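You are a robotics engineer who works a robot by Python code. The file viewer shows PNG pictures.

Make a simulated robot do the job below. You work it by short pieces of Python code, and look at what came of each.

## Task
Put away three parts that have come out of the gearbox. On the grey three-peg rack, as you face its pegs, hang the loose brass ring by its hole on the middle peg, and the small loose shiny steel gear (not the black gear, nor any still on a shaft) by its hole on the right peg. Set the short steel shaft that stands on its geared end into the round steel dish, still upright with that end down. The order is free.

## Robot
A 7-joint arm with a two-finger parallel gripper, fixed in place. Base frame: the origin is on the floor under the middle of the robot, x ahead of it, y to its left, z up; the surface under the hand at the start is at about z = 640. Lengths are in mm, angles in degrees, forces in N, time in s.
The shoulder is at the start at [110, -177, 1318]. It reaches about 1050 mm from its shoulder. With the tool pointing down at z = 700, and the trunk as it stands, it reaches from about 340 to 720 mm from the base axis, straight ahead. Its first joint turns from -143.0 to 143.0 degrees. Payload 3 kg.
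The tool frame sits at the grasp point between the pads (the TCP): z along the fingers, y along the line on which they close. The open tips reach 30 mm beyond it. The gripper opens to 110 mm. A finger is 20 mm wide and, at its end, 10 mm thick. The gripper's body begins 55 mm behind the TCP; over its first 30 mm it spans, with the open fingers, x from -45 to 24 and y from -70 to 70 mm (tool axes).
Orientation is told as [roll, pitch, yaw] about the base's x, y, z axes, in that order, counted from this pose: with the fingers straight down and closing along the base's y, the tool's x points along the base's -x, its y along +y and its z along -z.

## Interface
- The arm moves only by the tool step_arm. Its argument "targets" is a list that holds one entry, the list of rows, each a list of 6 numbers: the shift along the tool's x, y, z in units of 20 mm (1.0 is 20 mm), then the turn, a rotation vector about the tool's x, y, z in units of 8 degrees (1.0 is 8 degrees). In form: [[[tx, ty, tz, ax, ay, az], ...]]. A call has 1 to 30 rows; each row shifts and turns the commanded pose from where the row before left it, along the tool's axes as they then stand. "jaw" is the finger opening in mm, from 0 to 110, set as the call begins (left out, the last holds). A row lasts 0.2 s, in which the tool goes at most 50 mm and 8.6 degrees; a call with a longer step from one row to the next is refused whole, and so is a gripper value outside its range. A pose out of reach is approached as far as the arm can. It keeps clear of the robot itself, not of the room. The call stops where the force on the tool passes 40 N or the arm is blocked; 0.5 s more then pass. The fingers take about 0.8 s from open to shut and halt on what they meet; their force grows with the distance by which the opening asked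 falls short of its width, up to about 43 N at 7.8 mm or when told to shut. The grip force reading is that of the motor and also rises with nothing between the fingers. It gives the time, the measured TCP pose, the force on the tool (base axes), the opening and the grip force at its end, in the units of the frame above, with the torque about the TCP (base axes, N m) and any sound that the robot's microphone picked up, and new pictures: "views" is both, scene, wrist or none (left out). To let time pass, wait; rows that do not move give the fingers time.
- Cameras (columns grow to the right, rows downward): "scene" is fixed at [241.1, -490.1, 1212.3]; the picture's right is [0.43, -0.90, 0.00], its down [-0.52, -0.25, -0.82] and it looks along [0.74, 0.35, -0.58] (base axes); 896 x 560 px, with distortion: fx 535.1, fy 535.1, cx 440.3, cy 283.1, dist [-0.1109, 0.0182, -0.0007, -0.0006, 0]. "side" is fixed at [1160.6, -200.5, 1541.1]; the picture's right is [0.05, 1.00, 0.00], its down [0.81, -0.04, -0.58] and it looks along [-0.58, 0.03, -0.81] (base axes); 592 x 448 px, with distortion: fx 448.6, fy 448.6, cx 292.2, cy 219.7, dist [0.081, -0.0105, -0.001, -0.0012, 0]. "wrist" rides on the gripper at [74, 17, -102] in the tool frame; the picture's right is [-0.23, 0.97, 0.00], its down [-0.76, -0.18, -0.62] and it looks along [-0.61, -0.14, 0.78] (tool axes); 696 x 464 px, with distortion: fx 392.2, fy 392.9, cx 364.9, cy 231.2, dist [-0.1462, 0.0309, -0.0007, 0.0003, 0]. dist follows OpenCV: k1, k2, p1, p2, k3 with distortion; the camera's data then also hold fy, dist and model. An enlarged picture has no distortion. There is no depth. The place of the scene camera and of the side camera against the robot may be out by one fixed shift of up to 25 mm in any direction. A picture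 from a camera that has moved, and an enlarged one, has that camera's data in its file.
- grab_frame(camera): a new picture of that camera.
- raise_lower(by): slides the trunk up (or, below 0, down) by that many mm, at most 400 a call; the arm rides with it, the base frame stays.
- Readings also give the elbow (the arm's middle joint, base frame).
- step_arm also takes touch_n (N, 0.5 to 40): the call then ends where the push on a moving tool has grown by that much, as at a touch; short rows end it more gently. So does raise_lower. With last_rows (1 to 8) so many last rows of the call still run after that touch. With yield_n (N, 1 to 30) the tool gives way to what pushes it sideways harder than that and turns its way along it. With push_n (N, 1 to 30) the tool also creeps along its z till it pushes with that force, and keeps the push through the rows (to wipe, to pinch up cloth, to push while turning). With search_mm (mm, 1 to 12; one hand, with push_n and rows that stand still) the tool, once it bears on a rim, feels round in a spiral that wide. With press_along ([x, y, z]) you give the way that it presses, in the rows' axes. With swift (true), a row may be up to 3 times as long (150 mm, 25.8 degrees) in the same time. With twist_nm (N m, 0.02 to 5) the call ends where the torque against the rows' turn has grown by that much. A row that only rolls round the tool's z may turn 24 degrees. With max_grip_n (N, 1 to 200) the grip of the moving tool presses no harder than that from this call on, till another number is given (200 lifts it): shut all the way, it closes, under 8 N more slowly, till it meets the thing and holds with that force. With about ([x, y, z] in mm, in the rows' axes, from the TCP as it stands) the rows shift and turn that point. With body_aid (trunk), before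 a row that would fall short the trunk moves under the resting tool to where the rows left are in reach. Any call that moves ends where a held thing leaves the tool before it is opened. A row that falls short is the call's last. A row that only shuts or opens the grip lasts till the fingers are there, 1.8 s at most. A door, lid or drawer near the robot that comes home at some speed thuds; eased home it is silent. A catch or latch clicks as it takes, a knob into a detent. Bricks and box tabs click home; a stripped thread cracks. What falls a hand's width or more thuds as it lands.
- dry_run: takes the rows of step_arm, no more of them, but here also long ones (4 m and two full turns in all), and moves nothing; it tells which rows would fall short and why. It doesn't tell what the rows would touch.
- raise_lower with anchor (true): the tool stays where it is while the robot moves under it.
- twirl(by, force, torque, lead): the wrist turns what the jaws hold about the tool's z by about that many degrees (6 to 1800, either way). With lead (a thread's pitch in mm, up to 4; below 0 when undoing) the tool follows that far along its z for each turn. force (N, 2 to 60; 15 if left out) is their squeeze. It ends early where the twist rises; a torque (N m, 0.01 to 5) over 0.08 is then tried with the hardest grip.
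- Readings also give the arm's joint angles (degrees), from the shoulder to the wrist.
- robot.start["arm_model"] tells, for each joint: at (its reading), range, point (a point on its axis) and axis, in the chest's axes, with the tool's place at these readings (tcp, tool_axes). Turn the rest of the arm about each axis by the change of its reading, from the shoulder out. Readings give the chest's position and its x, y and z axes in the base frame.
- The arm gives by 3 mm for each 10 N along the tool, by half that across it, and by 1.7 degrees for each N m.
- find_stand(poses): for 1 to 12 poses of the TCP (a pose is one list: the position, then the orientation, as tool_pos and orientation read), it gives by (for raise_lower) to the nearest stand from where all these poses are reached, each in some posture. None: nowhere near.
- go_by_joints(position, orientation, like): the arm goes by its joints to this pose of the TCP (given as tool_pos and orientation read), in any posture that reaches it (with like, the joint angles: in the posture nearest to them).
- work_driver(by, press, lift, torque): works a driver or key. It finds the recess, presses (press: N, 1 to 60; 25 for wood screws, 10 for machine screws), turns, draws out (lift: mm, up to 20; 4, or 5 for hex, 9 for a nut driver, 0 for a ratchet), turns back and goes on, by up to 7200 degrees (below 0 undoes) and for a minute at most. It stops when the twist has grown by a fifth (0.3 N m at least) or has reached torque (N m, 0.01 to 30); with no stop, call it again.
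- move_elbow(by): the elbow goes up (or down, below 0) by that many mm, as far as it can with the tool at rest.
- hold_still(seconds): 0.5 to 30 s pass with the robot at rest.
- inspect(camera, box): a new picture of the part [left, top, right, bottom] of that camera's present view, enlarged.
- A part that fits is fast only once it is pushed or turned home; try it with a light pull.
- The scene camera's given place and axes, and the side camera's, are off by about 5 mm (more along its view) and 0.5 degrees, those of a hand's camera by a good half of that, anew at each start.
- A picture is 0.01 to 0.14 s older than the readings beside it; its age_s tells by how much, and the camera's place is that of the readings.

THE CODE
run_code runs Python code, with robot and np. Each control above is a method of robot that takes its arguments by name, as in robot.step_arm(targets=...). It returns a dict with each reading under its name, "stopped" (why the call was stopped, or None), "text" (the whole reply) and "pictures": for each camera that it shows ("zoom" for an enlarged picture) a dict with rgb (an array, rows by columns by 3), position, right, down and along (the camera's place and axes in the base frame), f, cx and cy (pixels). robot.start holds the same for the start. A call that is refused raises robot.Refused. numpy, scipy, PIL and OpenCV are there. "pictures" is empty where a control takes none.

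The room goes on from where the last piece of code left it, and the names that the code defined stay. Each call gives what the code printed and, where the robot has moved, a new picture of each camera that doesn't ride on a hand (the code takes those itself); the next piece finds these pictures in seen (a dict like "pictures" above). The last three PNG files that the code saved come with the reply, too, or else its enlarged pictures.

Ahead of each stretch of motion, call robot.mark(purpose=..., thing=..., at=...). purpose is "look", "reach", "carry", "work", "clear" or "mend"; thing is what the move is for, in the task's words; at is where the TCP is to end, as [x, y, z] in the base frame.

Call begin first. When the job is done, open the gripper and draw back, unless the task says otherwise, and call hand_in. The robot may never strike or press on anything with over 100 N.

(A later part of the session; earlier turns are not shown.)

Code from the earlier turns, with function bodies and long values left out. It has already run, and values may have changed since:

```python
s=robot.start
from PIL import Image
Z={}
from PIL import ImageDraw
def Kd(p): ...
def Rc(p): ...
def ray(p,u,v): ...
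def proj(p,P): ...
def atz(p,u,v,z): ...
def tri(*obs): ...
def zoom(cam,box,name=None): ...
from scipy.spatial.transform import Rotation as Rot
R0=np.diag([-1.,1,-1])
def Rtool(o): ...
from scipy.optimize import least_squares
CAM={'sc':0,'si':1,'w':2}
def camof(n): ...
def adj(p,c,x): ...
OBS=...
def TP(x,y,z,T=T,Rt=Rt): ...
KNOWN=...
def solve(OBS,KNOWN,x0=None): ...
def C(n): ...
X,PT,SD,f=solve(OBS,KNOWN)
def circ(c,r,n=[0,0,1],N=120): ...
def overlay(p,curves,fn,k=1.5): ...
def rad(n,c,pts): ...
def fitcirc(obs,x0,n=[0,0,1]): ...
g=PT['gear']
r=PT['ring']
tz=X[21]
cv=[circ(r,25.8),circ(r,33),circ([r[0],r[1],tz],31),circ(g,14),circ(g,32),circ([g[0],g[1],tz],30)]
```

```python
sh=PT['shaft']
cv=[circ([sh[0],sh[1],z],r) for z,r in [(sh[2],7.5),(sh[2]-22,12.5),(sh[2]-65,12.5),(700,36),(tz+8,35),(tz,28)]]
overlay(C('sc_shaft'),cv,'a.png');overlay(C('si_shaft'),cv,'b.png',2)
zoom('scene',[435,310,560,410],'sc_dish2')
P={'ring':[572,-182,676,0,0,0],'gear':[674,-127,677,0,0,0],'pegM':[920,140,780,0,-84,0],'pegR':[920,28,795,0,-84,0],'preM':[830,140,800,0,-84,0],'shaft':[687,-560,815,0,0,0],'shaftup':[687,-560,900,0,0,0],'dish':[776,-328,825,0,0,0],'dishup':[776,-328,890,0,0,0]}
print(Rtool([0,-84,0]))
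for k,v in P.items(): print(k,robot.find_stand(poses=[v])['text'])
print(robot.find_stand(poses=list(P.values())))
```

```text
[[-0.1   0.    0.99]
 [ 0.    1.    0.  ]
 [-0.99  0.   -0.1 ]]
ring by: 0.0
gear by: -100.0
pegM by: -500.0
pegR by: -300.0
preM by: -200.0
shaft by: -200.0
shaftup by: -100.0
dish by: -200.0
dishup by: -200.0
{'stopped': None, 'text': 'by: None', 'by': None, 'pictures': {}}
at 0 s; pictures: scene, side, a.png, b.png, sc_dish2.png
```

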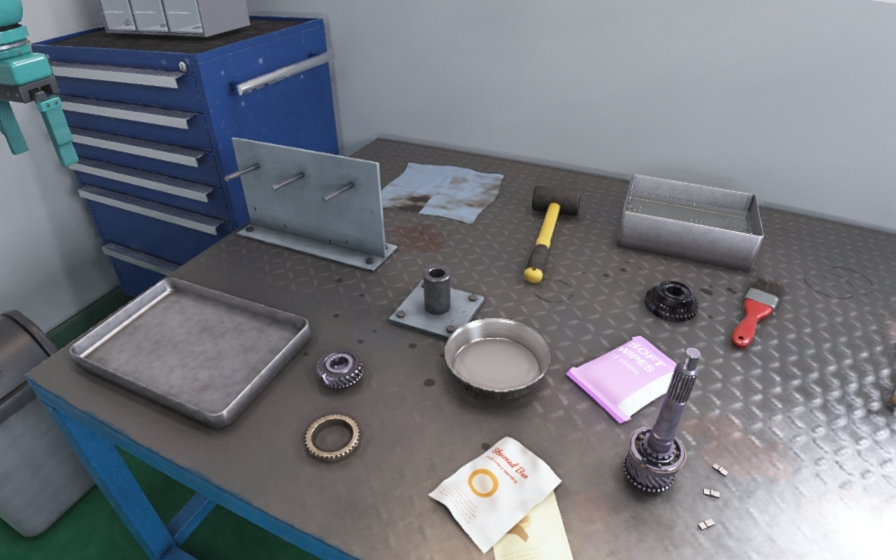

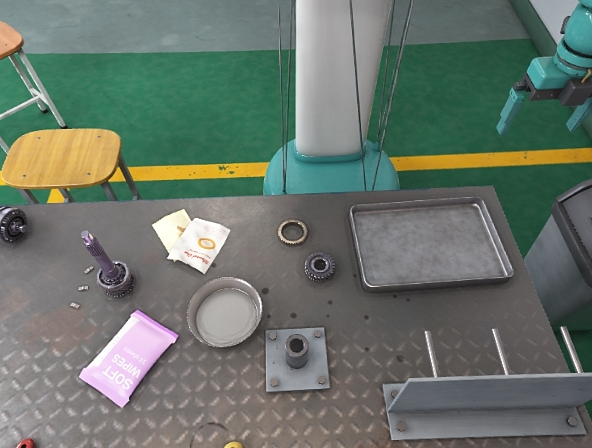

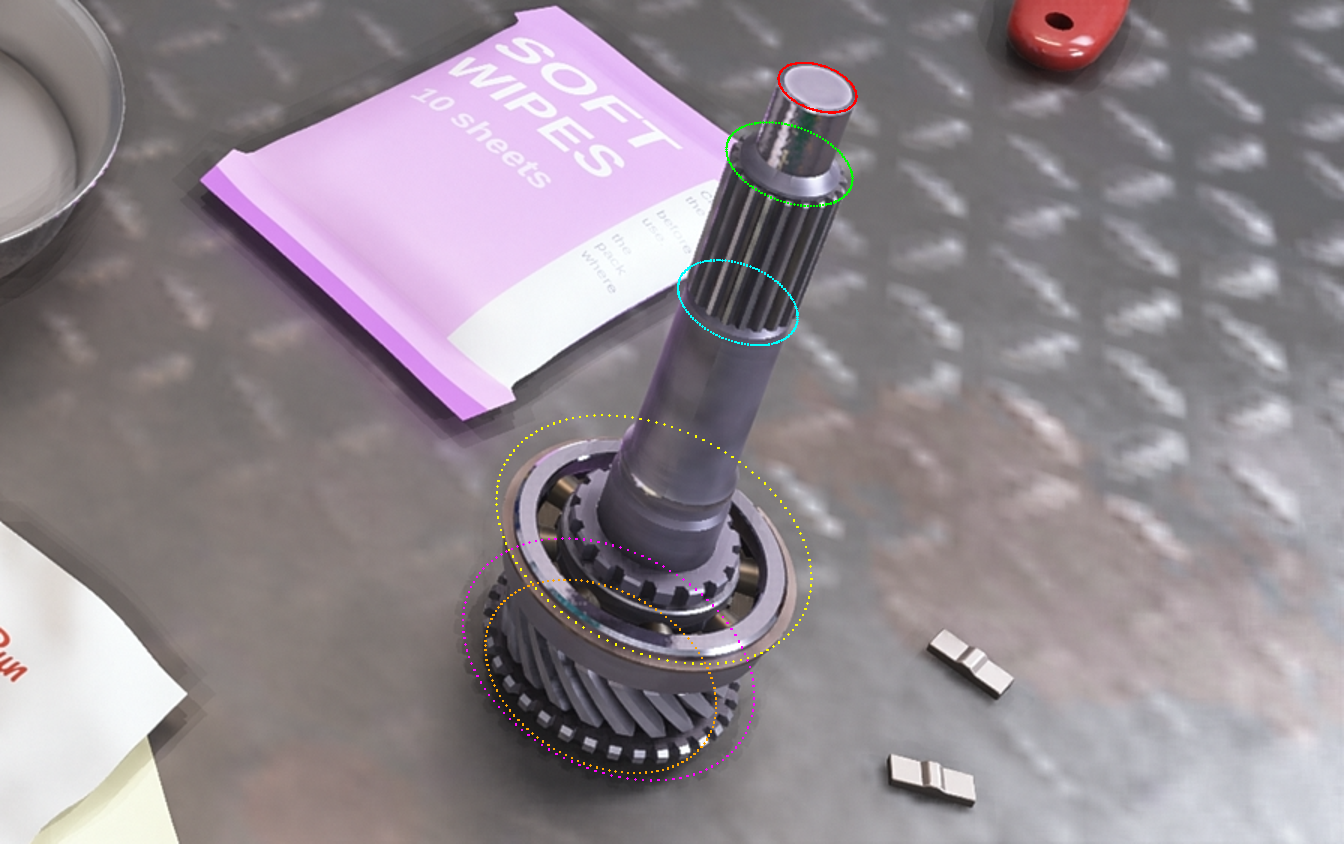

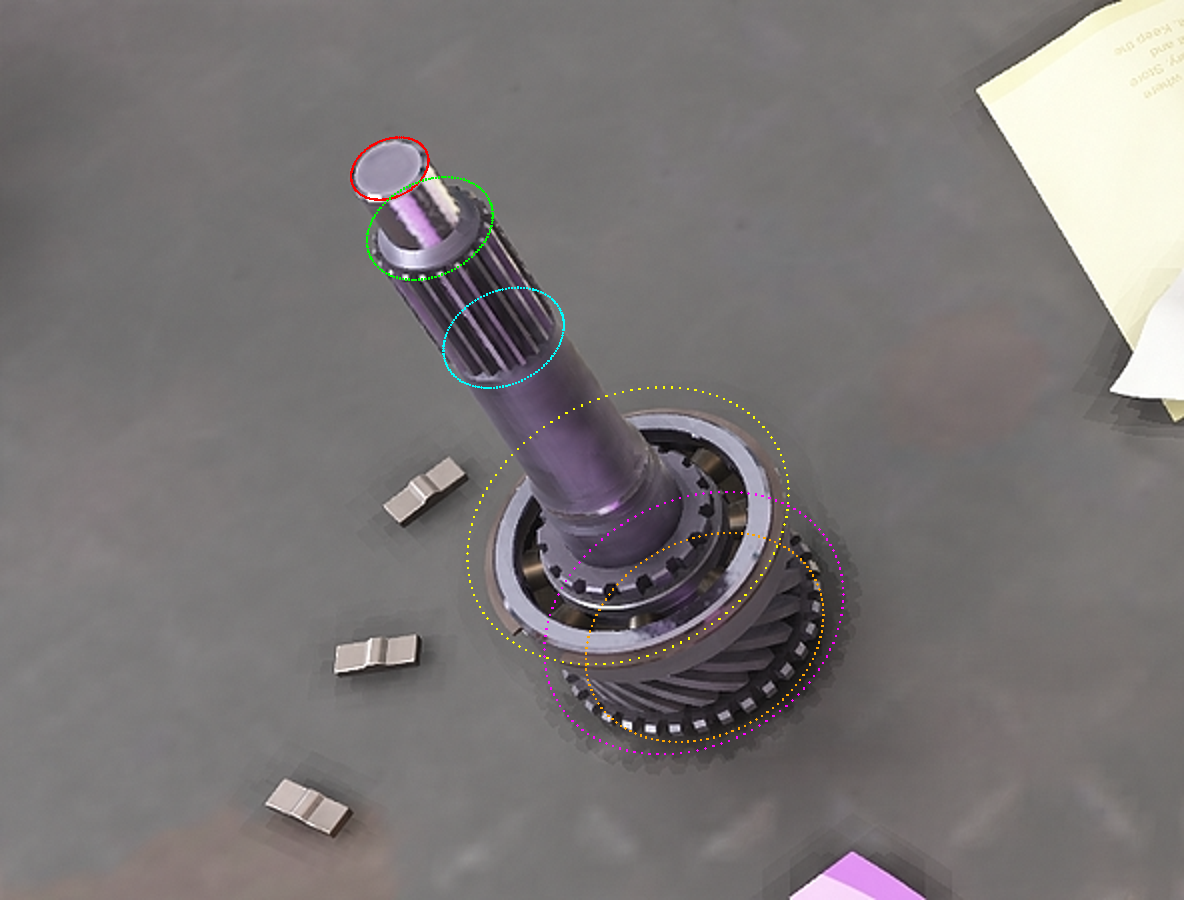

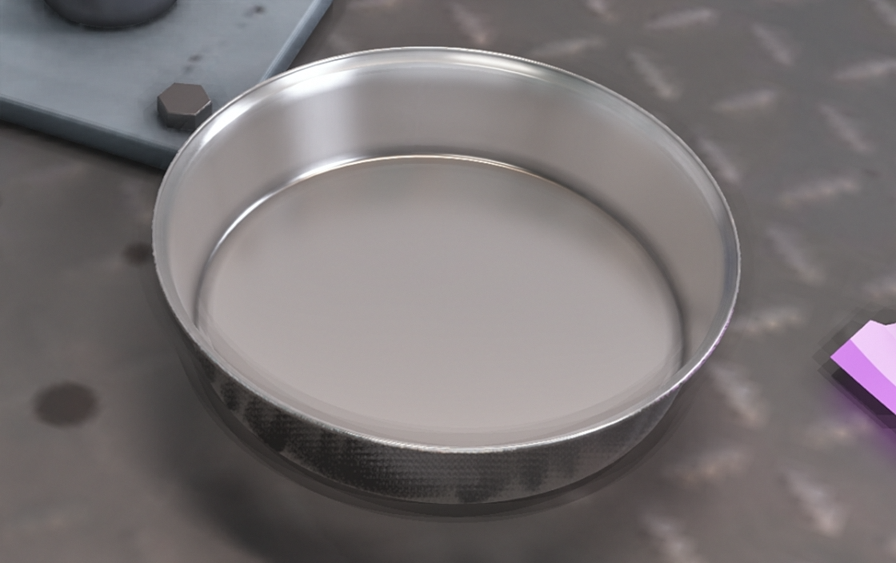

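```python
AM=s['arm_model'];q0=np.array(AM['at']);LIM=np.array(AM['range']);AP=np.array(AM['point']);AX=np.array(AM['axis'])
CH0=np.array(s['chest position']);CA=np.array(s['chest axes']).T
def fk(q,dz=0,pts=False):
    R=np.eye(3);t=np.zeros(3);L=[]
    for i in range(7):
        L.append(R@AP[i]+t)
        Ri=Rot.from_rotvec(np.radians(q[i]-q0[i])*AX[i]).as_matrix()
        t=t+R@(AP[i]-Ri@AP[i]);R=R@Ri
    p=CA@(R@np.array(AM['tcp'])+t)+CH0+[0,0,dz];Rr=CA@R@np.array(AM['tool_axes']).T
    if pts: return np.array([CA@l+CH0+[0,0,dz] for l in L]+[p])
    return p,Rr
print(fk(q0))
def ik(p,R,dz,qi,w=0.02):
    mid=LIM.mean(1);half=(LIM[:,1]-LIM[:,0])/2
    def res(q):
        a,b=fk(q,dz);return np.r_[a-p,np.degrees(Rot.from_matrix(b@R.T).as_rotvec())*3,w*10*((q-mid)/half)**3]
    f=least_squares(res,np.clip(qi,LIM[:,0]+.01,LIM[:,1]-.01),bounds=(LIM[:,0],LIM[:,1]))
    return f.x,np.linalg.norm(f.fun[:6])
for k,v in P.items():
    print(k)
    for dz in(0,-100,-200,-300,-400,-500):
        best=min((ik(np.array(v[:3]),Rtool(v[3:]),dz,qi) for qi in [q0,np.array([-40,10,10,10,0,-10,0.])]),key=lambda a:round(a[1],1))
        print('  ',dz,best[0].round(0),round(best[1],1),'elbow',fk(best[0],dz,True)[3].round(0))
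```

```text
(array([584.29, 246.01, 990.45]), array([[-1.,  0.,  0.],
       [ 0.,  1., -0.],
       [-0., -0., -1.]]))
ring
   0 [-30.  25.  23. -13.  22. -10. -35.] 0.0 elbow [ 560. -174. 1094.]
   -100 [-33.  32.  27. -16.  -8. -10. -14.] 0.0 elbow [ 554. -177. 1093.]
   -200 [-29.  37.  23. -17. -24. -14.   3.] 19.3 elbow [ 544. -188. 1076.]
   -300 [ -8.  18.  36.  31. 110. -39.  60.] 73.6 elbow [ 413. -417.  744.]
   -400 [-66.  37.  36.   4. -44. -39. -23.] 102.8 elbow [481. -36. 841.]
   -500 [-77.  37.  36.  12. -65. -39. -40.] 117.2 elbow [445.  37. 741.]
gear
   0 [-31.  24.  17.  -5.  12. -19.  -9.] 0.0 elbow [ 565. -110. 1066.]
   -100 [-36.  30.  22.  -8.   0. -19.  -8.] 0.0 elbow [ 565. -111. 1066.]
   -200 [-34.  36.  21. -11. -13. -20.  -0.] 0.0 elbow [ 553. -126. 1059.]
   -300 [-60.  37.  36.   0. -22. -34. -14.] 16.2 elbow [493. -71. 941.]
   -400 [-66.  37.  36.   6. -30. -39. -20.] 30.7 elbow [479. -30. 841.]
   -500 [-74.  37.  36.  11. -43. -39. -27.] 77.7 elbow [455.  20. 741.]
pegM
   0 [-37.  19.   4.   8. -38.  -9.  49.] 87.1 elbow [484.  26. 953.]
   -100 [-38.  21.   2.   8. -57. -10.  64.] 49.4 elbow [487.  56. 886.]
   -200 [ -36.   25.   -0.   -5. -124.  -14.  137.] 14.2 elbow [509.  75. 870.]
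   -300 [-37.  27.  -1.   4. -72. -13.  72.] 1.1 elbow [508.  88. 807.]
   -400 [-38.  29.   1.   9. -47. -17.  38.] 0.0 elbow [517.  82. 748.]
   -500 [-36.  34.   1.   6. -45. -17.  36.] 8.8 elbow [512.  72. 740.]
pegR
   0 [-31.  18.   4.  10. -38.  -8.  47.] 50.8 elbow [496. -29. 935.]
   -100 [-33.  19.   3.   9. -62. -10.  67.] 13.6 elbow [500.   3. 860.]
   -200 [-37.  19.   9.  16. -28. -16.  32.] 0.0 elbow [512. -14. 771.]
   -300 [-39.  22.  13.  18. -17. -20.  21.] 0.0 elbow [532. -17. 716.]
   -400 [-40.  25.  14.  18. -14. -23.  13.] 0.0 elbow [548.  -5. 686.]
   -500 [-30.  30.   4.  16. -23. -24.   9.] 0.0 elbow [559.   2. 670.]
preM
   0 [ -39.   19.   -1.   -5. -131.  -19.  152.] 12.1 elbow [452.  71. 951.]
   -100 [-50.  16.   5.  13. -65. -15.  70.] 0.0 elbow [424.  71. 818.]
   -200 [-78.  22.  25.   3. -68. -10.  90.] 0.0 elbow [415. 131. 844.]
   -300 [-35.  21.  -5.  21. -48. -23.  20.] 0.0 elbow [461.  88. 693.]
   -400 [-57.  24.  16.  21. -24. -27.  18.] 0.0 elbow [488.  85. 663.]
   -500 [-56.  29.  14.  19. -28. -27.   9.] 0.0 elbow [490. 111. 654.]
shaft
   0 [ 25.  25.   4.   7.   2. -34. -33.] 2.9 elbow [ 502. -440. 1064.]
   -100 [ 26.  31.   4.   1.  -0. -32. -34.] 0.0 elbow [ 511. -444. 1083.]
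   -200 [ 27.  34.   3.   1.  -1. -36. -33.] 0.0 elbow [ 502. -440. 1045.]
   -300 [ 25.  36.   4.   3.  -3. -39. -34.] 9.0 elbow [ 491. -429.  995.]
   -400 [ 44.  37.  -7.   6.  10. -39. -24.] 61.1 elbow [ 451. -461.  902.]
   -500 [  1.  37.  13.  10. -32. -39. -52.] 117.9 elbow [ 533. -331.  796.]
shaftup
   0 [ 25.  30.   4.   2.  -0. -32. -34.] 0.0 elbow [ 512. -444. 1170.]
   -100 [ 27.  34.   3.   1.  -1. -35. -33.] 0.0 elbow [ 504. -441. 1138.]
   -200 [ 25.  36.   4.   3.  -3. -39. -34.] 6.1 elbow [ 494. -431. 1084.]
   -300 [ 42.  37.  -6.   5.   7. -39. -26.] 52.2 elbow [ 458. -455. 1003.]
   -400 [  2.  37.  13.  10. -30. -39. -50.] 110.8 elbow [ 530. -337.  895.]
   -500 [  5.  37.   8.  13. -41. -39. -56.] 156.8 elbow [ 541. -317.  801.]
dish
   0 [  4.  27.   4.   2.   1. -30. -13.] 0.0 elbow [ 579. -283. 1114.]
   -100 [  9.  32.   1.  -1.  -0. -31. -11.] 0.0 elbow [ 575. -289. 1109.]
   -200 [ 10.  35.  -0.  -0.   0. -35. -10.] 0.0 elbow [ 561. -290. 1067.]
   -300 [  8.  37.   1.   2.  -1. -39. -11.] 7.2 elbow [ 550. -283. 1005.]
   -400 [-17.  37.  15.   7. -22. -39. -25.] 75.0 elbow [ 558. -204.  893.]
   -500 [-23.  37.  14.  11. -37. -39. -34.] 123.9 elbow [ 559. -154.  794.]
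dishup
   0 [  5.  31.   4.  -0.  -0. -30. -12.] 0.0 elbow [ 580. -285. 1182.]
   -100 [ 11.  34.  -1.  -1.   0. -33. -10.] 0.0 elbow [ 565. -292. 1149.]
   -200 [  6.  36.   3.   2.  -2. -39. -12.] 0.0 elbow [ 558. -281. 1087.]
   -300 [ 25.  37.  -8.   5.  10. -39.  -3.] 48.2 elbow [ 528. -321. 1001.]
   -400 [-23.  37.  15.  10. -33. -39. -32.] 107.8 elbow [ 557. -165.  892.]
   -500 [-20.  37.  10.  13. -44. -39. -37.] 152.9 elbow [ 561. -143.  800.]
at 0 s; pictures: none, as the robot has not moved
```

```python
from scipy.spatial.transform import Slerp
cur={'p':np.array(s['tool_pos']),'R':Rtool(s['orientation'])}
def rows_from(poses,p=None,R=None):
    p=cur['p'] if p is None else p;R=cur['R'] if R is None else R;rows=[]
    for q,Q in poses:
        q=np.array(q,float)
        rows.append(list(R.T@(q-p)/20)+list(np.degrees(Rot.from_matrix(R.T@Q).as_rotvec())/8));p,R=q,Q
    return [[float(a) for a in r] for r in rows]
def W(v,dz=0): return (np.array(v[:3],float)-[0,0,dz],Rtool(v[3:]))
def dry(vs,dz=0):
    r=robot.dry_run(targets=[rows_from([W(v,dz) for v in vs])]);return r['text']
for dz in(0,-100,-150,-200):
    print('ring',dz,dry([[572,-182,760,0,0,0],[572,-182,676,0,0,0],[600,-150,740,0,-10,0],[750,50,790,0,-60,0],[830,140,800,0,-84,0]],dz),'\n')
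for dz in(-200,-250,-300,-350,-400):
    print('pegM',dz,dry([[750,50,790,0,-60,0],[830,140,800,0,-84,0],[880,140,795,0,-84,0],[900,140,790,0,-84,0],[920,140,775,0,-84,0]],dz),'\n')
```

```text
ring 0 would fall short: row 1, 2, 3, 4, 5 (row 1: joint 3, 6 at its end (1 is at the shoulder); short by 430.0 mm and 0.0 degrees; another posture of the arm reaches the last pose; with body_aid the robot looks for a place from which the rows are in reach) 

ring -100 would fall short: row 1, 2, 3, 4, 5 (row 1: joint 3, 6 at its end (1 is at the shoulder); short by 392.0 mm and 0.0 degrees; another posture of the arm reaches the last pose; with body_aid the robot looks for a place from which the rows are in reach) 

ring -150 would fall short: row 1, 2, 3, 4, 5 (row 1: joint 3, 6 at its end (1 is at the shoulder); short by 380.0 mm and 0.0 degrees; another posture of the arm reaches the last pose; with body_aid the robot looks for a place from which the rows are in reach) 

ring -200 would fall short: row 1, 2, 3, 4, 5 (row 1: joint 3, 6 at its end (1 is at the shoulder); short by 373.0 mm and 0.0 degrees; another posture of the arm reaches the last pose; with body_aid the robot looks for a place from which the rows are in reach) 

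pegM -200 every row is in reach 

pegM -250 would fall short: row 1 (row 1: joint 3, 6 at its end (1 is at the shoulder); short by 174.0 mm and 40.0 degrees; another posture of the arm reaches the last pose; with body_aid the robot looks for a place from which the rows are in reach) 

pegM -300 would fall short: row 1 (row 1: joint 3, 6 at its end (1 is at the shoulder); short by 187.0 mm and 41.0 degrees; another posture of the arm reaches the last pose; with body_aid the robot looks for a place from which the rows are in reach) 

pegM -350 would fall short: row 1 (row 1: joint 3, 6 at its end (1 is at the shoulder); short by 199.0 mm and 40.0 degrees; another posture of the arm reaches the last pose; with body_aid the robot looks for a place from which the rows are in reach) 

pegM -400 would fall short: row 1 (row 1: joint 3, 6 at its end (1 is at the shoulder); short by 208.0 mm and 38.0 degrees; another posture of the arm reaches the last pose; with body_aid the robot looks for a place from which the rows are in reach)
at 0 s; pictures: scene, side
```

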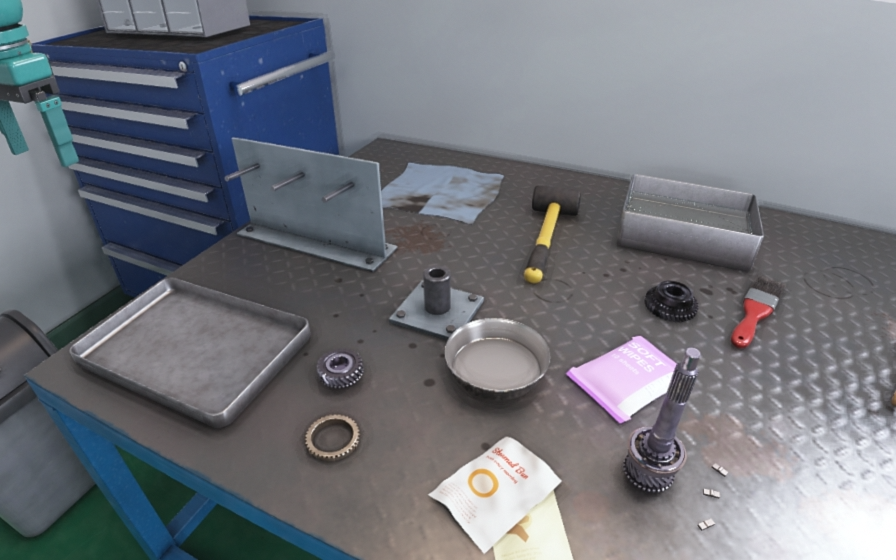

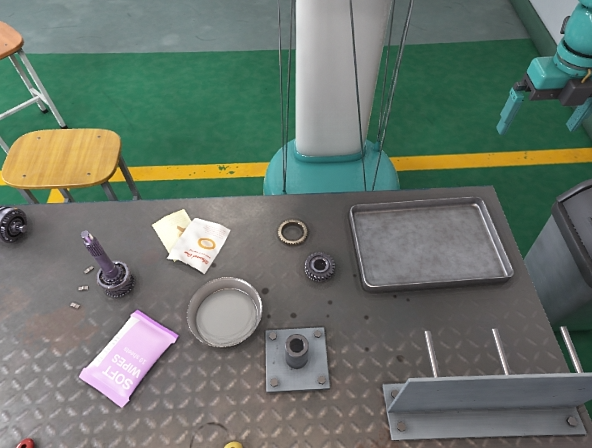

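```python
def dry(vs,dz=0):
    r=robot.dry_run(targets=[rows_from([W(v,dz) for v in vs])]);return r['text']
for dz in(0,-50,-100,-150,-200):
    print('ring',dz,dry([[660,130,920+dz,0,0,0],[690,0,850+dz*.7,0,0,0],[660,-110,780+dz*.3,0,0,0],[600,-165,735,0,0,0],[572,-182,715,0,0,0],[572,-182,676,0,0,0],[575,-180,700,0,0,0],[640,-130,740,0,-15,0],[750,30,790,0,-55,0],[830,140,800,0,-84,0],[880,140,795,0,-84,0],[900,140,790,0,-84,0],[920,140,775,0,-84,0]],dz),'\n')
for dz in(-100,-150,-200,-250,-300):
    print('gear',dz,dry([[660,130,920+dz,0,0,0],[720,0,850+dz*.7,0,0,0],[700,-100,780+dz*.3,0,0,0],[674,-127,730,0,0,0],[674,-127,677,0,0,0],[680,-125,715,0,0,0],[750,-50,780,0,-45,0],[830,28,806,0,-84,0],[880,28,800,0,-84,0],[900,28,798,0,-84,0],[920,28,790,0,-84,0]],dz),'\n')
```

```text
ring 0 would fall short: row 3, 4, 5, 6, 7, 8, 9, 10, 11, 12, 13 (row 3: joint 2, 3 at its end (1 is at the shoulder); short by 67.0 mm and 0.0 degrees; the last pose is in reach with the trunk moved by -150.0 mm; with body_aid the robot looks for a place from which the rows are in reach) 

ring -50 would fall short: row 3, 4, 5, 6, 7, 8, 9, 10, 11, 12, 13 (row 3: joint 2, 3 at its end (1 is at the shoulder); short by 94.0 mm and 0.0 degrees; the last pose is in reach with the trunk moved by -150.0 mm; with body_aid the robot looks for a place from which the rows are in reach) 

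ring -100 would fall short: row 3, 4, 5, 6, 7, 8, 13 (row 3: joint 3, 6 at its end (1 is at the shoulder); short by 80.0 mm and 0.0 degrees; the last pose is in reach with the trunk moved by -50.0 mm; with body_aid the robot looks for a place from which the rows are in reach) 

ring -150 would fall short: row 3, 4, 5, 6, 7, 8, 9, 10, 11, 12, 13 (row 3: joint 2, 3 at its end (1 is at the shoulder); short by 105.0 mm and 0.0 degrees; another posture of the arm reaches the last pose; with body_aid the robot looks for a place from which the rows are in reach) 

ring -200 would fall short: row 3, 4, 5, 6, 7, 8, 9, 10, 11, 12, 13 (row 3: joint 2, 3 at its end (1 is at the shoulder); short by 107.0 mm and 0.0 degrees; another posture of the arm reaches the last pose; with body_aid the robot looks for a place from which the rows are in reach) 

gear -100 would fall short: row 4, 5, 6, 7, 8, 9, 10, 11 (row 4: joint 2, 3 at its end (1 is at the shoulder); short by 37.0 mm and 0.0 degrees; another posture of the arm reaches the last pose; with body_aid the robot looks for a place from which the rows are in reach) 

gear -150 would fall short: row 3, 4, 5, 6, 7, 8, 9, 10, 11 (row 3: joint 2, 3 at its end (1 is at the shoulder); short by 12.0 mm and 0.0 degrees; another posture of the arm reaches the last pose; with body_aid the robot looks for a place from which the rows are in reach) 

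gear -200 would fall short: row 3, 4, 5, 6, 7, 8, 9 (row 3: joint 3, 6 at its end (1 is at the shoulder); short by 16.0 mm and 0.0 degrees; another posture of the arm reaches the last pose; with body_aid the robot looks for a place from which the rows are in reach) 

gear -250 would fall short: row 3, 4, 5, 6, 7, 8, 9 (row 3: joint 3, 6 at its end (1 is at the shoulder); short by 20.0 mm and 0.0 degrees; another posture of the arm reaches the last pose; with body_aid the robot looks for a place from which the rows are in reach) 

gear -300 would fall short: row 3, 4, 5, 6, 7, 8, 9, 10, 11 (row 3: joint 3, 6 at its end (1 is at the shoulder); short by 14.0 mm and 0.0 degrees; another posture of the arm reaches the last pose; with body_aid the robot looks for a place from which the rows are in reach)
at 0 s; pictures: scene, side
```

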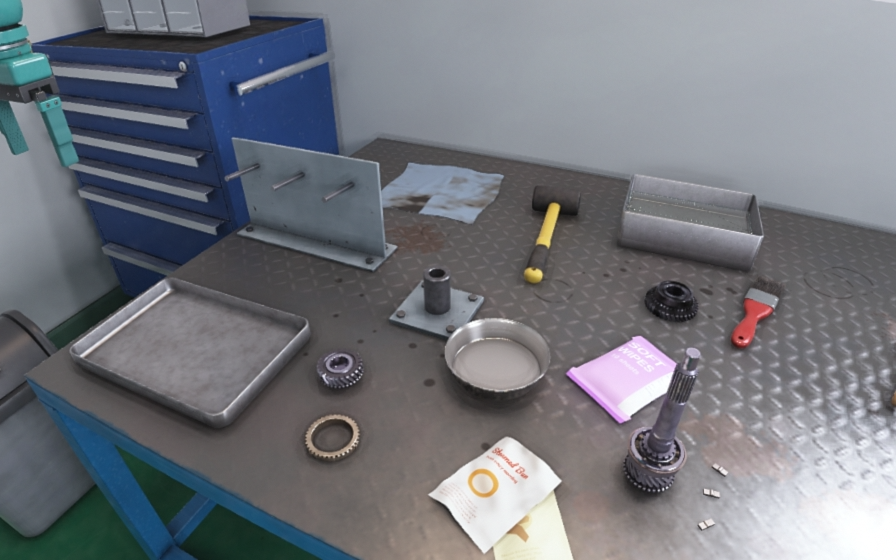

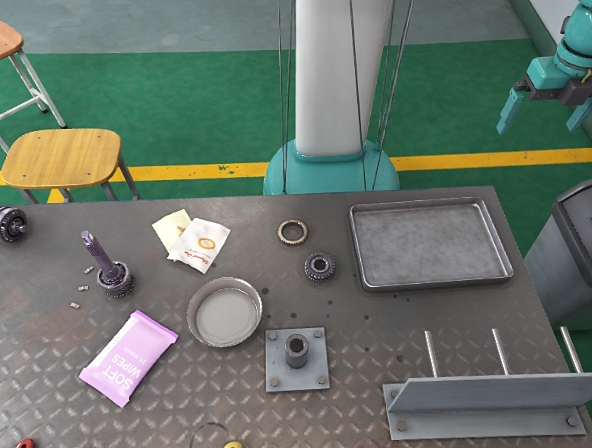

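```python
rng=np.random.default_rng(0)
mid=LIM.mean(1);half=(LIM[:,1]-LIM[:,0])/2
def allik(v,dz,N=14):
    out=[]
    for i in range(N):
        qi=mid+half*rng.uniform(-.7,.7,7)*[.4,1,1,1,.5,1,.5]
        q,e=ik(np.array(v[:3],float),Rtool(v[3:]),dz,qi,w=.1)
        if e<1 and not any(np.abs(q-o).max()<4 for o in out): out.append(q)
    return sorted(out,key=lambda q:np.abs((q-mid)/half).max())
for k,v in [('ring',P['ring']),('ringup',[572,-182,740,0,0,0]),('gear',P['gear']),('gearup',[674,-127,750,0,0,0])]:
    for dz in(0,-50,-100,-150,-200):
        for q in allik(v,dz)[:3]: print(k,dz,q.round(0),np.abs((q-mid)/half).max().round(2),fk(q,dz,True)[3].round(0))
```

```text
ring 0 [ 28.  25. -24. -10. -18. -13.  34.] 0.75 [ 528. -212. 1088.]
ring 0 [  56.   14.  -26.   -9.  116.   14. -137.] 0.8 [ 422. -322.  958.]
ring 0 [-72.   9.  29. -10. -96.  16. 135.] 0.8 [420. -30. 931.]
ring -50 [  63.   13.  -31.   -8.  116.   17. -140.] 0.86 [ 406. -320.  925.]
ring -50 [-83.   4.  32.  -8. -88.  20. 143.] 0.89 [395. -47. 880.]
ring -50 [-32.  28.  26. -14.   8. -10. -27.] 0.9 [ 560. -176. 1094.]
ring -100 [ 30.  31. -27. -13.   5. -13.  21.] 0.85 [ 521. -202. 1087.]
ring -100 [ -42.    2.   28.   17. -123.   28. -156.] 0.91 [ 381. -267.  793.]
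ring -100 [-33.  32.  27. -16.  -8. -10. -14.] 0.95 [ 554. -177. 1093.]
ring -150 [ 30.  35. -28. -14.  17. -14.  12.] 0.93 [ 510. -195. 1085.]
ring -150 [ 35.   7. -28.  16. 129.  31. 168.] 0.98 [ 383. -142.  760.]
ring -150 [-33.  35.  27. -17. -23. -11.  -0.] 1.0 [ 544. -182. 1092.]
ring -200 [ -38.    7.   30.   20. -122.   35. -152.] 0.89 [ 423. -262.  726.]
ringup 0 [ 29.  29. -26. -12.  -4. -13.  27.] 0.82 [ 526. -206. 1152.]
ringup 0 [  65.   12.  -32.   -8.  116.   18. -142.] 0.9 [ 401. -318.  978.]
ringup 0 [-86.   2.  33.  -8. -84.  22. 146.] 0.91 [388. -56. 929.]
ringup -50 [ 30.  32. -27. -13.   8. -14.  19.] 0.86 [ 518. -200. 1151.]
ringup -50 [-103.   -9.   32.   -5.  -56.   26.  161.] 0.94 [ 366. -112.  884.]
ringup -50 [-33.  33.  27. -16. -12. -11. -10.] 0.96 [ 551. -178. 1157.]
ringup -100 [ -39.    5.   30.   19. -123.   32. -153.] 0.89 [ 406. -266.  812.]
ringup -100 [ 29.  36. -27. -15.  21. -14.   9.] 0.96 [ 507. -192. 1148.]
ringup -100 [-35.  36.  29. -17. -28. -12.   3.] 1.0 [ 534. -184. 1155.]
ringup -150 [-114.  -16.   31.   -6.  -36.   30.  167.] 0.97 [ 379. -138.  832.]
gear 0 [ 13.  23. -15.  -3. -11. -21.  21.] 0.56 [ 551. -174. 1052.]
gear 0 [-31.  24.  17.  -5.  12. -19.  -9.] 0.58 [ 565. -110. 1066.]
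gear 0 [-42.  11.  27.  14.  43. -34.  15.] 0.86 [ 466. -182.  932.]
gear -50 [ 17.  26. -19.  -4.  -8. -21.  24.] 0.64 [ 550. -181. 1050.]
gear -50 [-34.  27.  20.  -7.   7. -18. -10.] 0.67 [ 568. -109. 1067.]
gear -50 [  32.   18.  -22.   -6.  146.   15. -148.] 0.89 [ 494. -239.  940.]
gear -100 [ 21.  29. -22.  -5.  -3. -22.  24.] 0.72 [ 545. -184. 1045.]
gear -100 [-36.  30.  22.  -8.   0. -19.  -8.] 0.76 [ 565. -111. 1066.]
gear -100 [  37.   18.  -26.   -4.  146.   19. -150.] 0.89 [ 483. -237.  902.]
gear -150 [ 23.  31. -24.  -6.   3. -23.  23.] 0.81 [ 537. -185. 1038.]
gear -150 [ -67.   15.   35.   -3. -132.   22.  161.] 0.97 [464. -53. 862.]
gear -200 [ 25.  34. -25.  -6.   9. -24.  22.] 0.9 [ 524. -186. 1026.]
gear -200 [-34.  36.  21. -11. -13. -20.  -0.] 0.95 [ 553. -126. 1059.]
gear -200 [ -40.   14.   24.   11. -147.   33. -172.] 1.0 [ 491. -153.  747.]
gearup 0 [ 19.  27. -20.  -5.  -6. -21.  24.] 0.68 [ 549. -183. 1121.]
gearup 0 [-35.  28.  21.  -8.   4. -18.  -9.] 0.71 [ 567. -109. 1140.]
gearup 0 [  34.   18.  -24.   -5.  146.   17. -149.] 0.89 [ 488. -239.  996.]
gearup -50 [ 22.  30. -23.  -6.  -1. -22.  24.] 0.76 [ 542. -185. 1115.]
gearup -50 [-36.  31.  22.  -9.  -3. -19.  -7.] 0.81 [ 563. -113. 1138.]
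gearup -50 [  38.   18.  -27.   -3.  147.   20. -151.] 0.89 [ 479. -234.  956.]
gearup -100 [ 24.  32. -24.  -6.   6. -23.  22.] 0.85 [ 531. -186. 1106.]
gearup -100 [-36.  34.  22. -10. -10. -19.  -3.] 0.91 [ 556. -121. 1134.]
gearup -100 [ -40.   13.   24.   11. -146.   31. -172.] 1.0 [ 482. -154.  834.]
gearup -150 [ 27.  35. -26.  -6.  12. -25.  21.] 0.93 [ 517. -187. 1092.]
gearup -150 [-32.  37.  19. -12. -15. -20.   2.] 0.99 [ 551. -132. 1131.]
gearup -150 [ -38.   15.   23.   12. -149.   34. -172.] 1.0 [ 501. -151.  807.]
gearup -200 [  33.   20.  -29.    4.  155.   30. -159.] 0.95 [ 490. -198.  842.]
gearup -200 [ 31.  37. -28.  -5.  18. -28.  21.] 1.0 [ 498. -196. 1063.]
at 0 s; pictures: none, as the robot has not moved
```

```python
tail=[[572,-182,730,0,0,0],[572,-182,676,0,0,0]]
paths={
'down first':[[600,200,850,0,0,0],[610,100,770,0,0,0],[600,-50,750,0,0,0]],
'outer':[[700,150,960,0,0,0],[770,0,900,0,0,0],[760,-150,830,0,0,0],[680,-180,760,0,0,0]],
'outer2':[[700,100,900,0,0,0],[730,-50,800,0,0,0],[680,-140,750,0,0,0]],
'mid':[[640,120,880,0,0,0],[650,0,790,0,0,0],[620,-110,745,0,0,0]],
'tilt':[[660,120,900,0,-20,0],[680,0,810,0,-30,0],[630,-110,750,0,-15,0]],
}
for k,v in paths.items(): print(k,dry(v+tail),'\n')
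for v in [[660,130,920,0,0,0],[690,0,850,0,0,0],[680,-50,820,0,0,0],[660,-110,780,0,0,0]]:
    print(v,[ (q.round(0).tolist()) for q in allik(v,0,8)[:3]])
```

```text
down first would fall short: row 3, 4, 5 (row 3: joint 2, 3 at its end (1 is at the shoulder); short by 113.0 mm and 0.0 degrees; another posture of the arm reaches the last pose; with body_aid the robot looks for a place from which the rows are in reach) 

outer would fall short: row 5, 6 (row 5: joint 2, 3 at its end (1 is at the shoulder); short by 86.0 mm and 0.0 degrees; another posture of the arm reaches the last pose; with body_aid the robot looks for a place from which the rows are in reach) 

outer2 would fall short: row 4, 5 (row 4: joint 2, 3 at its end (1 is at the shoulder); short by 83.0 mm and 0.0 degrees; another posture of the arm reaches the last pose; with body_aid the robot looks for a place from which the rows are in reach) 

mid would fall short: row 3, 4, 5 (row 3: joint 2, 3 at its end (1 is at the shoulder); short by 121.0 mm and 0.0 degrees; another posture of the arm reaches the last pose; with body_aid the robot looks for a place from which the rows are in reach) 

tilt every row is in reach 

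[660, 130, 920, 0, 0, 0] [[-5.0, 33.0, -19.0, -1.0, 5.0, -30.0, 44.0], [-59.0, 35.0, 20.0, -5.0, -9.0, -27.0, 21.0]]
[690, 0, 850, 0, 0, 0] [[8.0, 31.0, -21.0, -3.0, 1.0, -26.0, 33.0], [-47.0, 32.0, 21.0, -7.0, -5.0, -23.0, 7.0], [16.0, 21.0, -23.0, -1.0, 158.0, 23.0, -145.0]]
[680, -50, 820, 0, 0, 0] [[14.0, 30.0, -22.0, -5.0, 0.0, -24.0, 30.0], [-43.0, 32.0, 22.0, -8.0, -4.0, -21.0, 1.0], [-69.0, 17.0, 33.0, -4.0, -140.0, 21.0, 168.0]]
[660, -110, 780, 0, 0, 0] [[20.0, 29.0, -23.0, -6.0, -2.0, -21.0, 26.0], [-38.0, 30.0, 23.0, -10.0, -1.0, -18.0, -7.0], [38.0, 17.0, -28.0, -3.0, 143.0, 19.0, -148.0]]
at 0 s; pictures: scene, side
```

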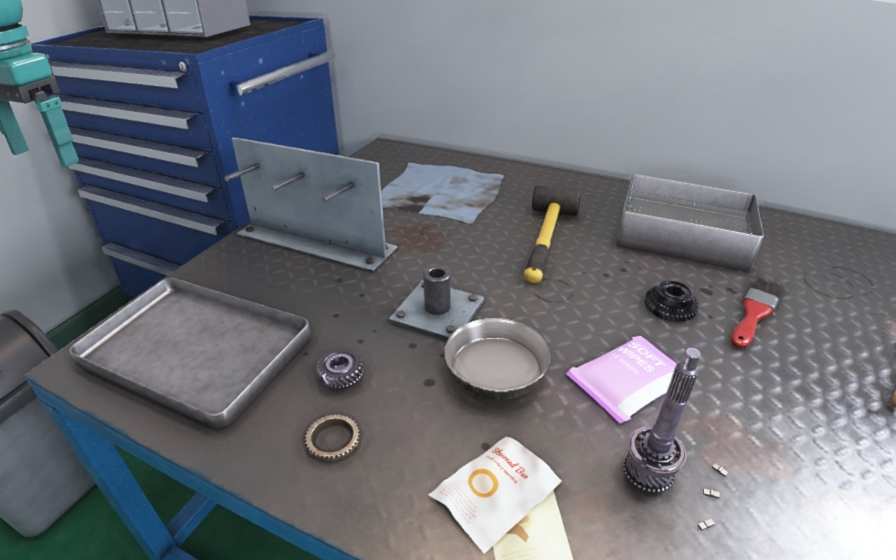

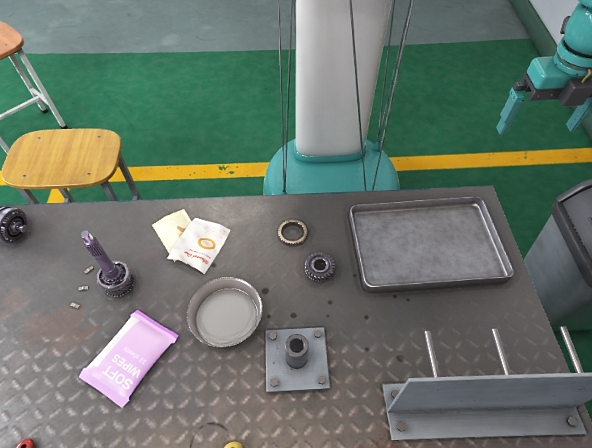

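```python
for z in(735,):
    qB,e=ik(np.array([572,-182,z]),Rtool([0,0,0]),0,np.array([-32,29,25,-15,10,-11,-25.]),w=.1);print(qB,e)
    for t in np.linspace(0,1,9):
        q=q0+(qB-q0)*t;p,R=fk(q);print(p.round(0),Rot.from_matrix(R@R0.T).as_euler('xyz',degrees=True).round(0))
print(allik([572,-182,735,0,0,0],0,30))
for n,u,v in[('sc_parts',512,420),('sc_parts',341,455),('si_parts',279,178),('si_parts',149,148),('w_parts',287,203),('w_parts',160,68)]:
    d=atz(C(n),u,v,648)-PT['ring'];print(n,np.degrees(np.arctan2(d[1],d[0])).round(0),np.hypot(*d[:2]).round(1))
```

```text
[-31.88  28.88  25.9  -14.54   5.27  -9.96 -24.46] 0.009380053997923524
[584. 246. 990.] [-0. -0. -0.]
[619. 199. 948.] [ 0. -0.  2.]
[643. 147. 907.] [ 0. -0.  4.]
[656.  90. 868.] [ 1. -0.  5.]
[658.  32. 832.] [ 1. -0.  5.]
[650. -26. 800.] [ 1. -1.  4.]
[632. -82. 773.] [ 1. -1.  3.]
[ 606. -134.  751.] [ 1. -0.  2.]
[ 572. -182.  735.] [-0.  0. -0.]
[array([ 28.82,  28.5 , -26.24, -11.96,  -5.61, -13.19,  27.89]), array([  64.3 ,   12.68,  -31.83,   -7.89,  115.88,   17.23, -141.13]), array([-84.81,   3.16,  32.57,  -7.82, -85.24,  21.3 , 144.5 ]), array([-31.88,  28.88,  25.9 , -14.54,   5.27,  -9.96, -24.46]), array([ -46.07,    0.46,   27.65,   15.22, -121.75,   25.06, -158.4 ]), array([ 23.42,   7.49, -31.01,  23.78, -64.02, -38.27, -28.44]), array([-26.76,   6.61,  31.31,  25.8 ,  67.64, -38.47,  39.73])]
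sc_parts -79.0 32.9
sc_parts 158.0 33.3
si_parts 38.0 33.5
si_parts -75.0 33.4
w_parts 37.0 34.0
w_parts 157.0 33.7
at 0 s; pictures: none, as the robot has not moved
```

```python
def upd(r,show=True):
    cur['p']=np.array(r['tool_pos'],float);cur['R']=Rtool(r['orientation']);cur['r']=r
    if show: print(r['text'])
    return r
robot.mark(purpose='reach',thing='brass ring',at=[572,-182,675])
r=upd(robot.go_by_joints(position=[572,-182,728],orientation=[0,0,0],like=[float(a) for a in qB]))
Z['w_r1']=robot.grab_frame(camera='wrist')['pictures']['wrist'];Image.fromarray(Z['w_r1']['rgb']).save('w_r1.png')
pose_r1=(cur['p'].copy(),cur['R'].copy())
zoom('scene',[230,300,420,480],'sc_r1');zoom('side',[235,170,355,290],'si_r1')
```

```text
time: 5.7
tool_pos: [571.1, -182.3, 726.9]
orientation: [0.3, 0.4, 0.1]
wrist_force: [0.5, 0.0, 0.5]
torque: [0.01, -0.02, 0.0]
opening: 110.3
grip_force: 0.0
joint angles: [-43.9, 32.6, 36.9, -16.9, -18.0, -8.7, -13.7]
elbow: [490.5, -160.8, 1164.3]
trunk travel left (down, up): [-625.0, 265.0]
chest position: [2.1, -1.5, 1324.6]
chest axes: [[1.0, 0.0, -0.0019], [0.0, 1.0, 0.0011], [0.0019, -0.0011, 1.0]]
at 6 s; pictures: scene, side, w_r1.png, sc_r1.png, si_r1.png
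```

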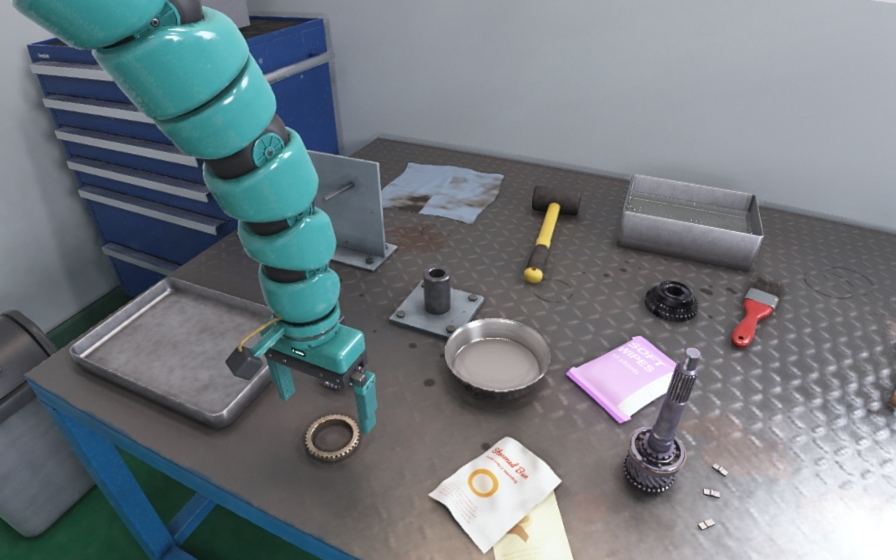

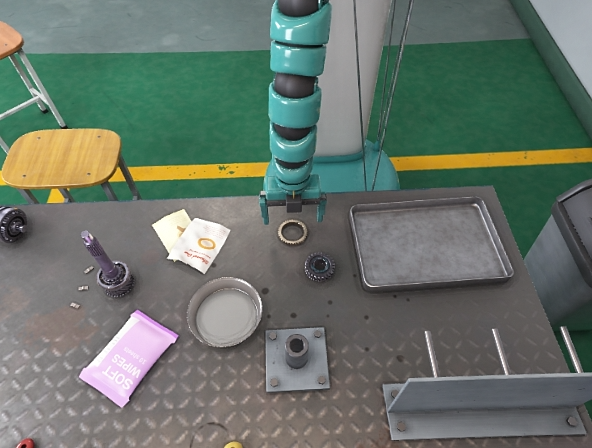

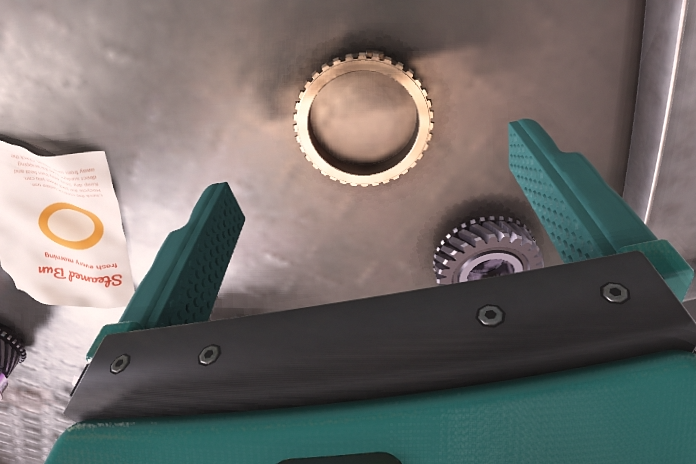

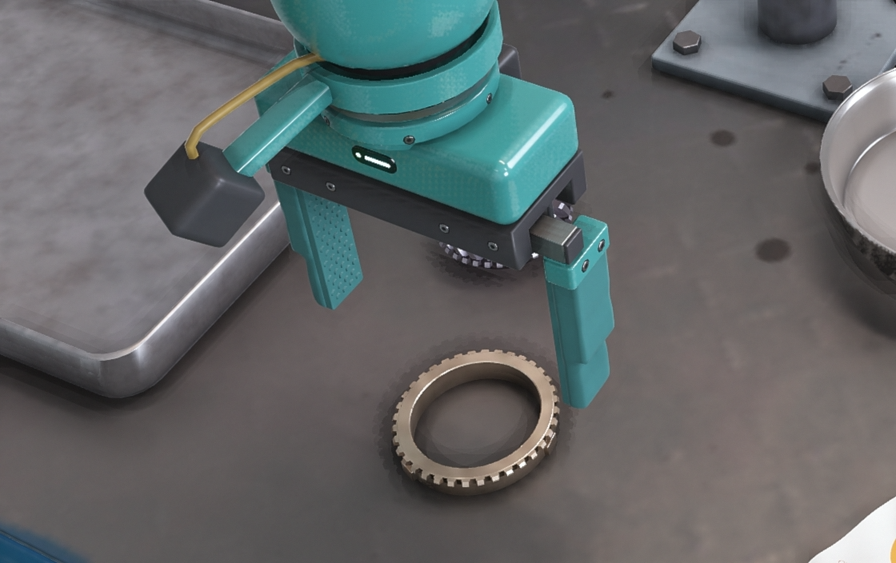

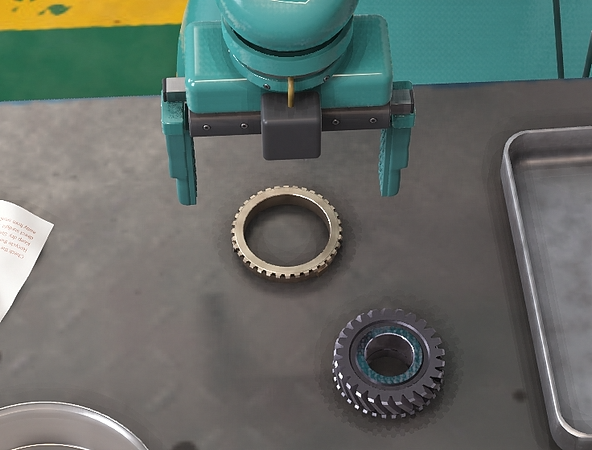

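```python
print(fk(np.array(r['joint angles']),92)[0],fk(np.array(r['joint angles']),92,True)[3])
T1,R1=pose_r1
for n in['sc_r1','si_r1']:
    for sy in(-1,1): print(n,sy,proj(C(n),[TP(x,sy*y,30,T1,R1) for x in(-10,10) for y in(55.1,65)]).round(0).tolist())
zoom('wrist',[270,35,460,200],'w_r1z')
overlay(C('w_r1z'),[circ(PT['ring'],27.2),circ(PT['ring'],34.7)],'a.png',1.5)
zoom('scene',[262,360,402,448],'sc_r1f');zoom('side',[250,190,340,255],'si_r1f')
```

```text
[ 510.04 -179.76  869.37] [ 513.87 -179.19 1287.35]
sc_r1 -1 [[592.0, 375.0], [614.0, 384.0], [565.0, 413.0], [587.0, 422.0]]
sc_r1 1 [[366.0, 287.0], [347.0, 279.0], [336.0, 320.0], [317.0, 312.0]]
si_r1 -1 [[195.0, 207.0], [178.0, 208.0], [194.0, 180.0], [178.0, 180.0]]
si_r1 1 [[378.0, 198.0], [395.0, 197.0], [375.0, 171.0], [392.0, 170.0]]
at 6 s; pictures: a.png, sc_r1f.png, si_r1f.png
```

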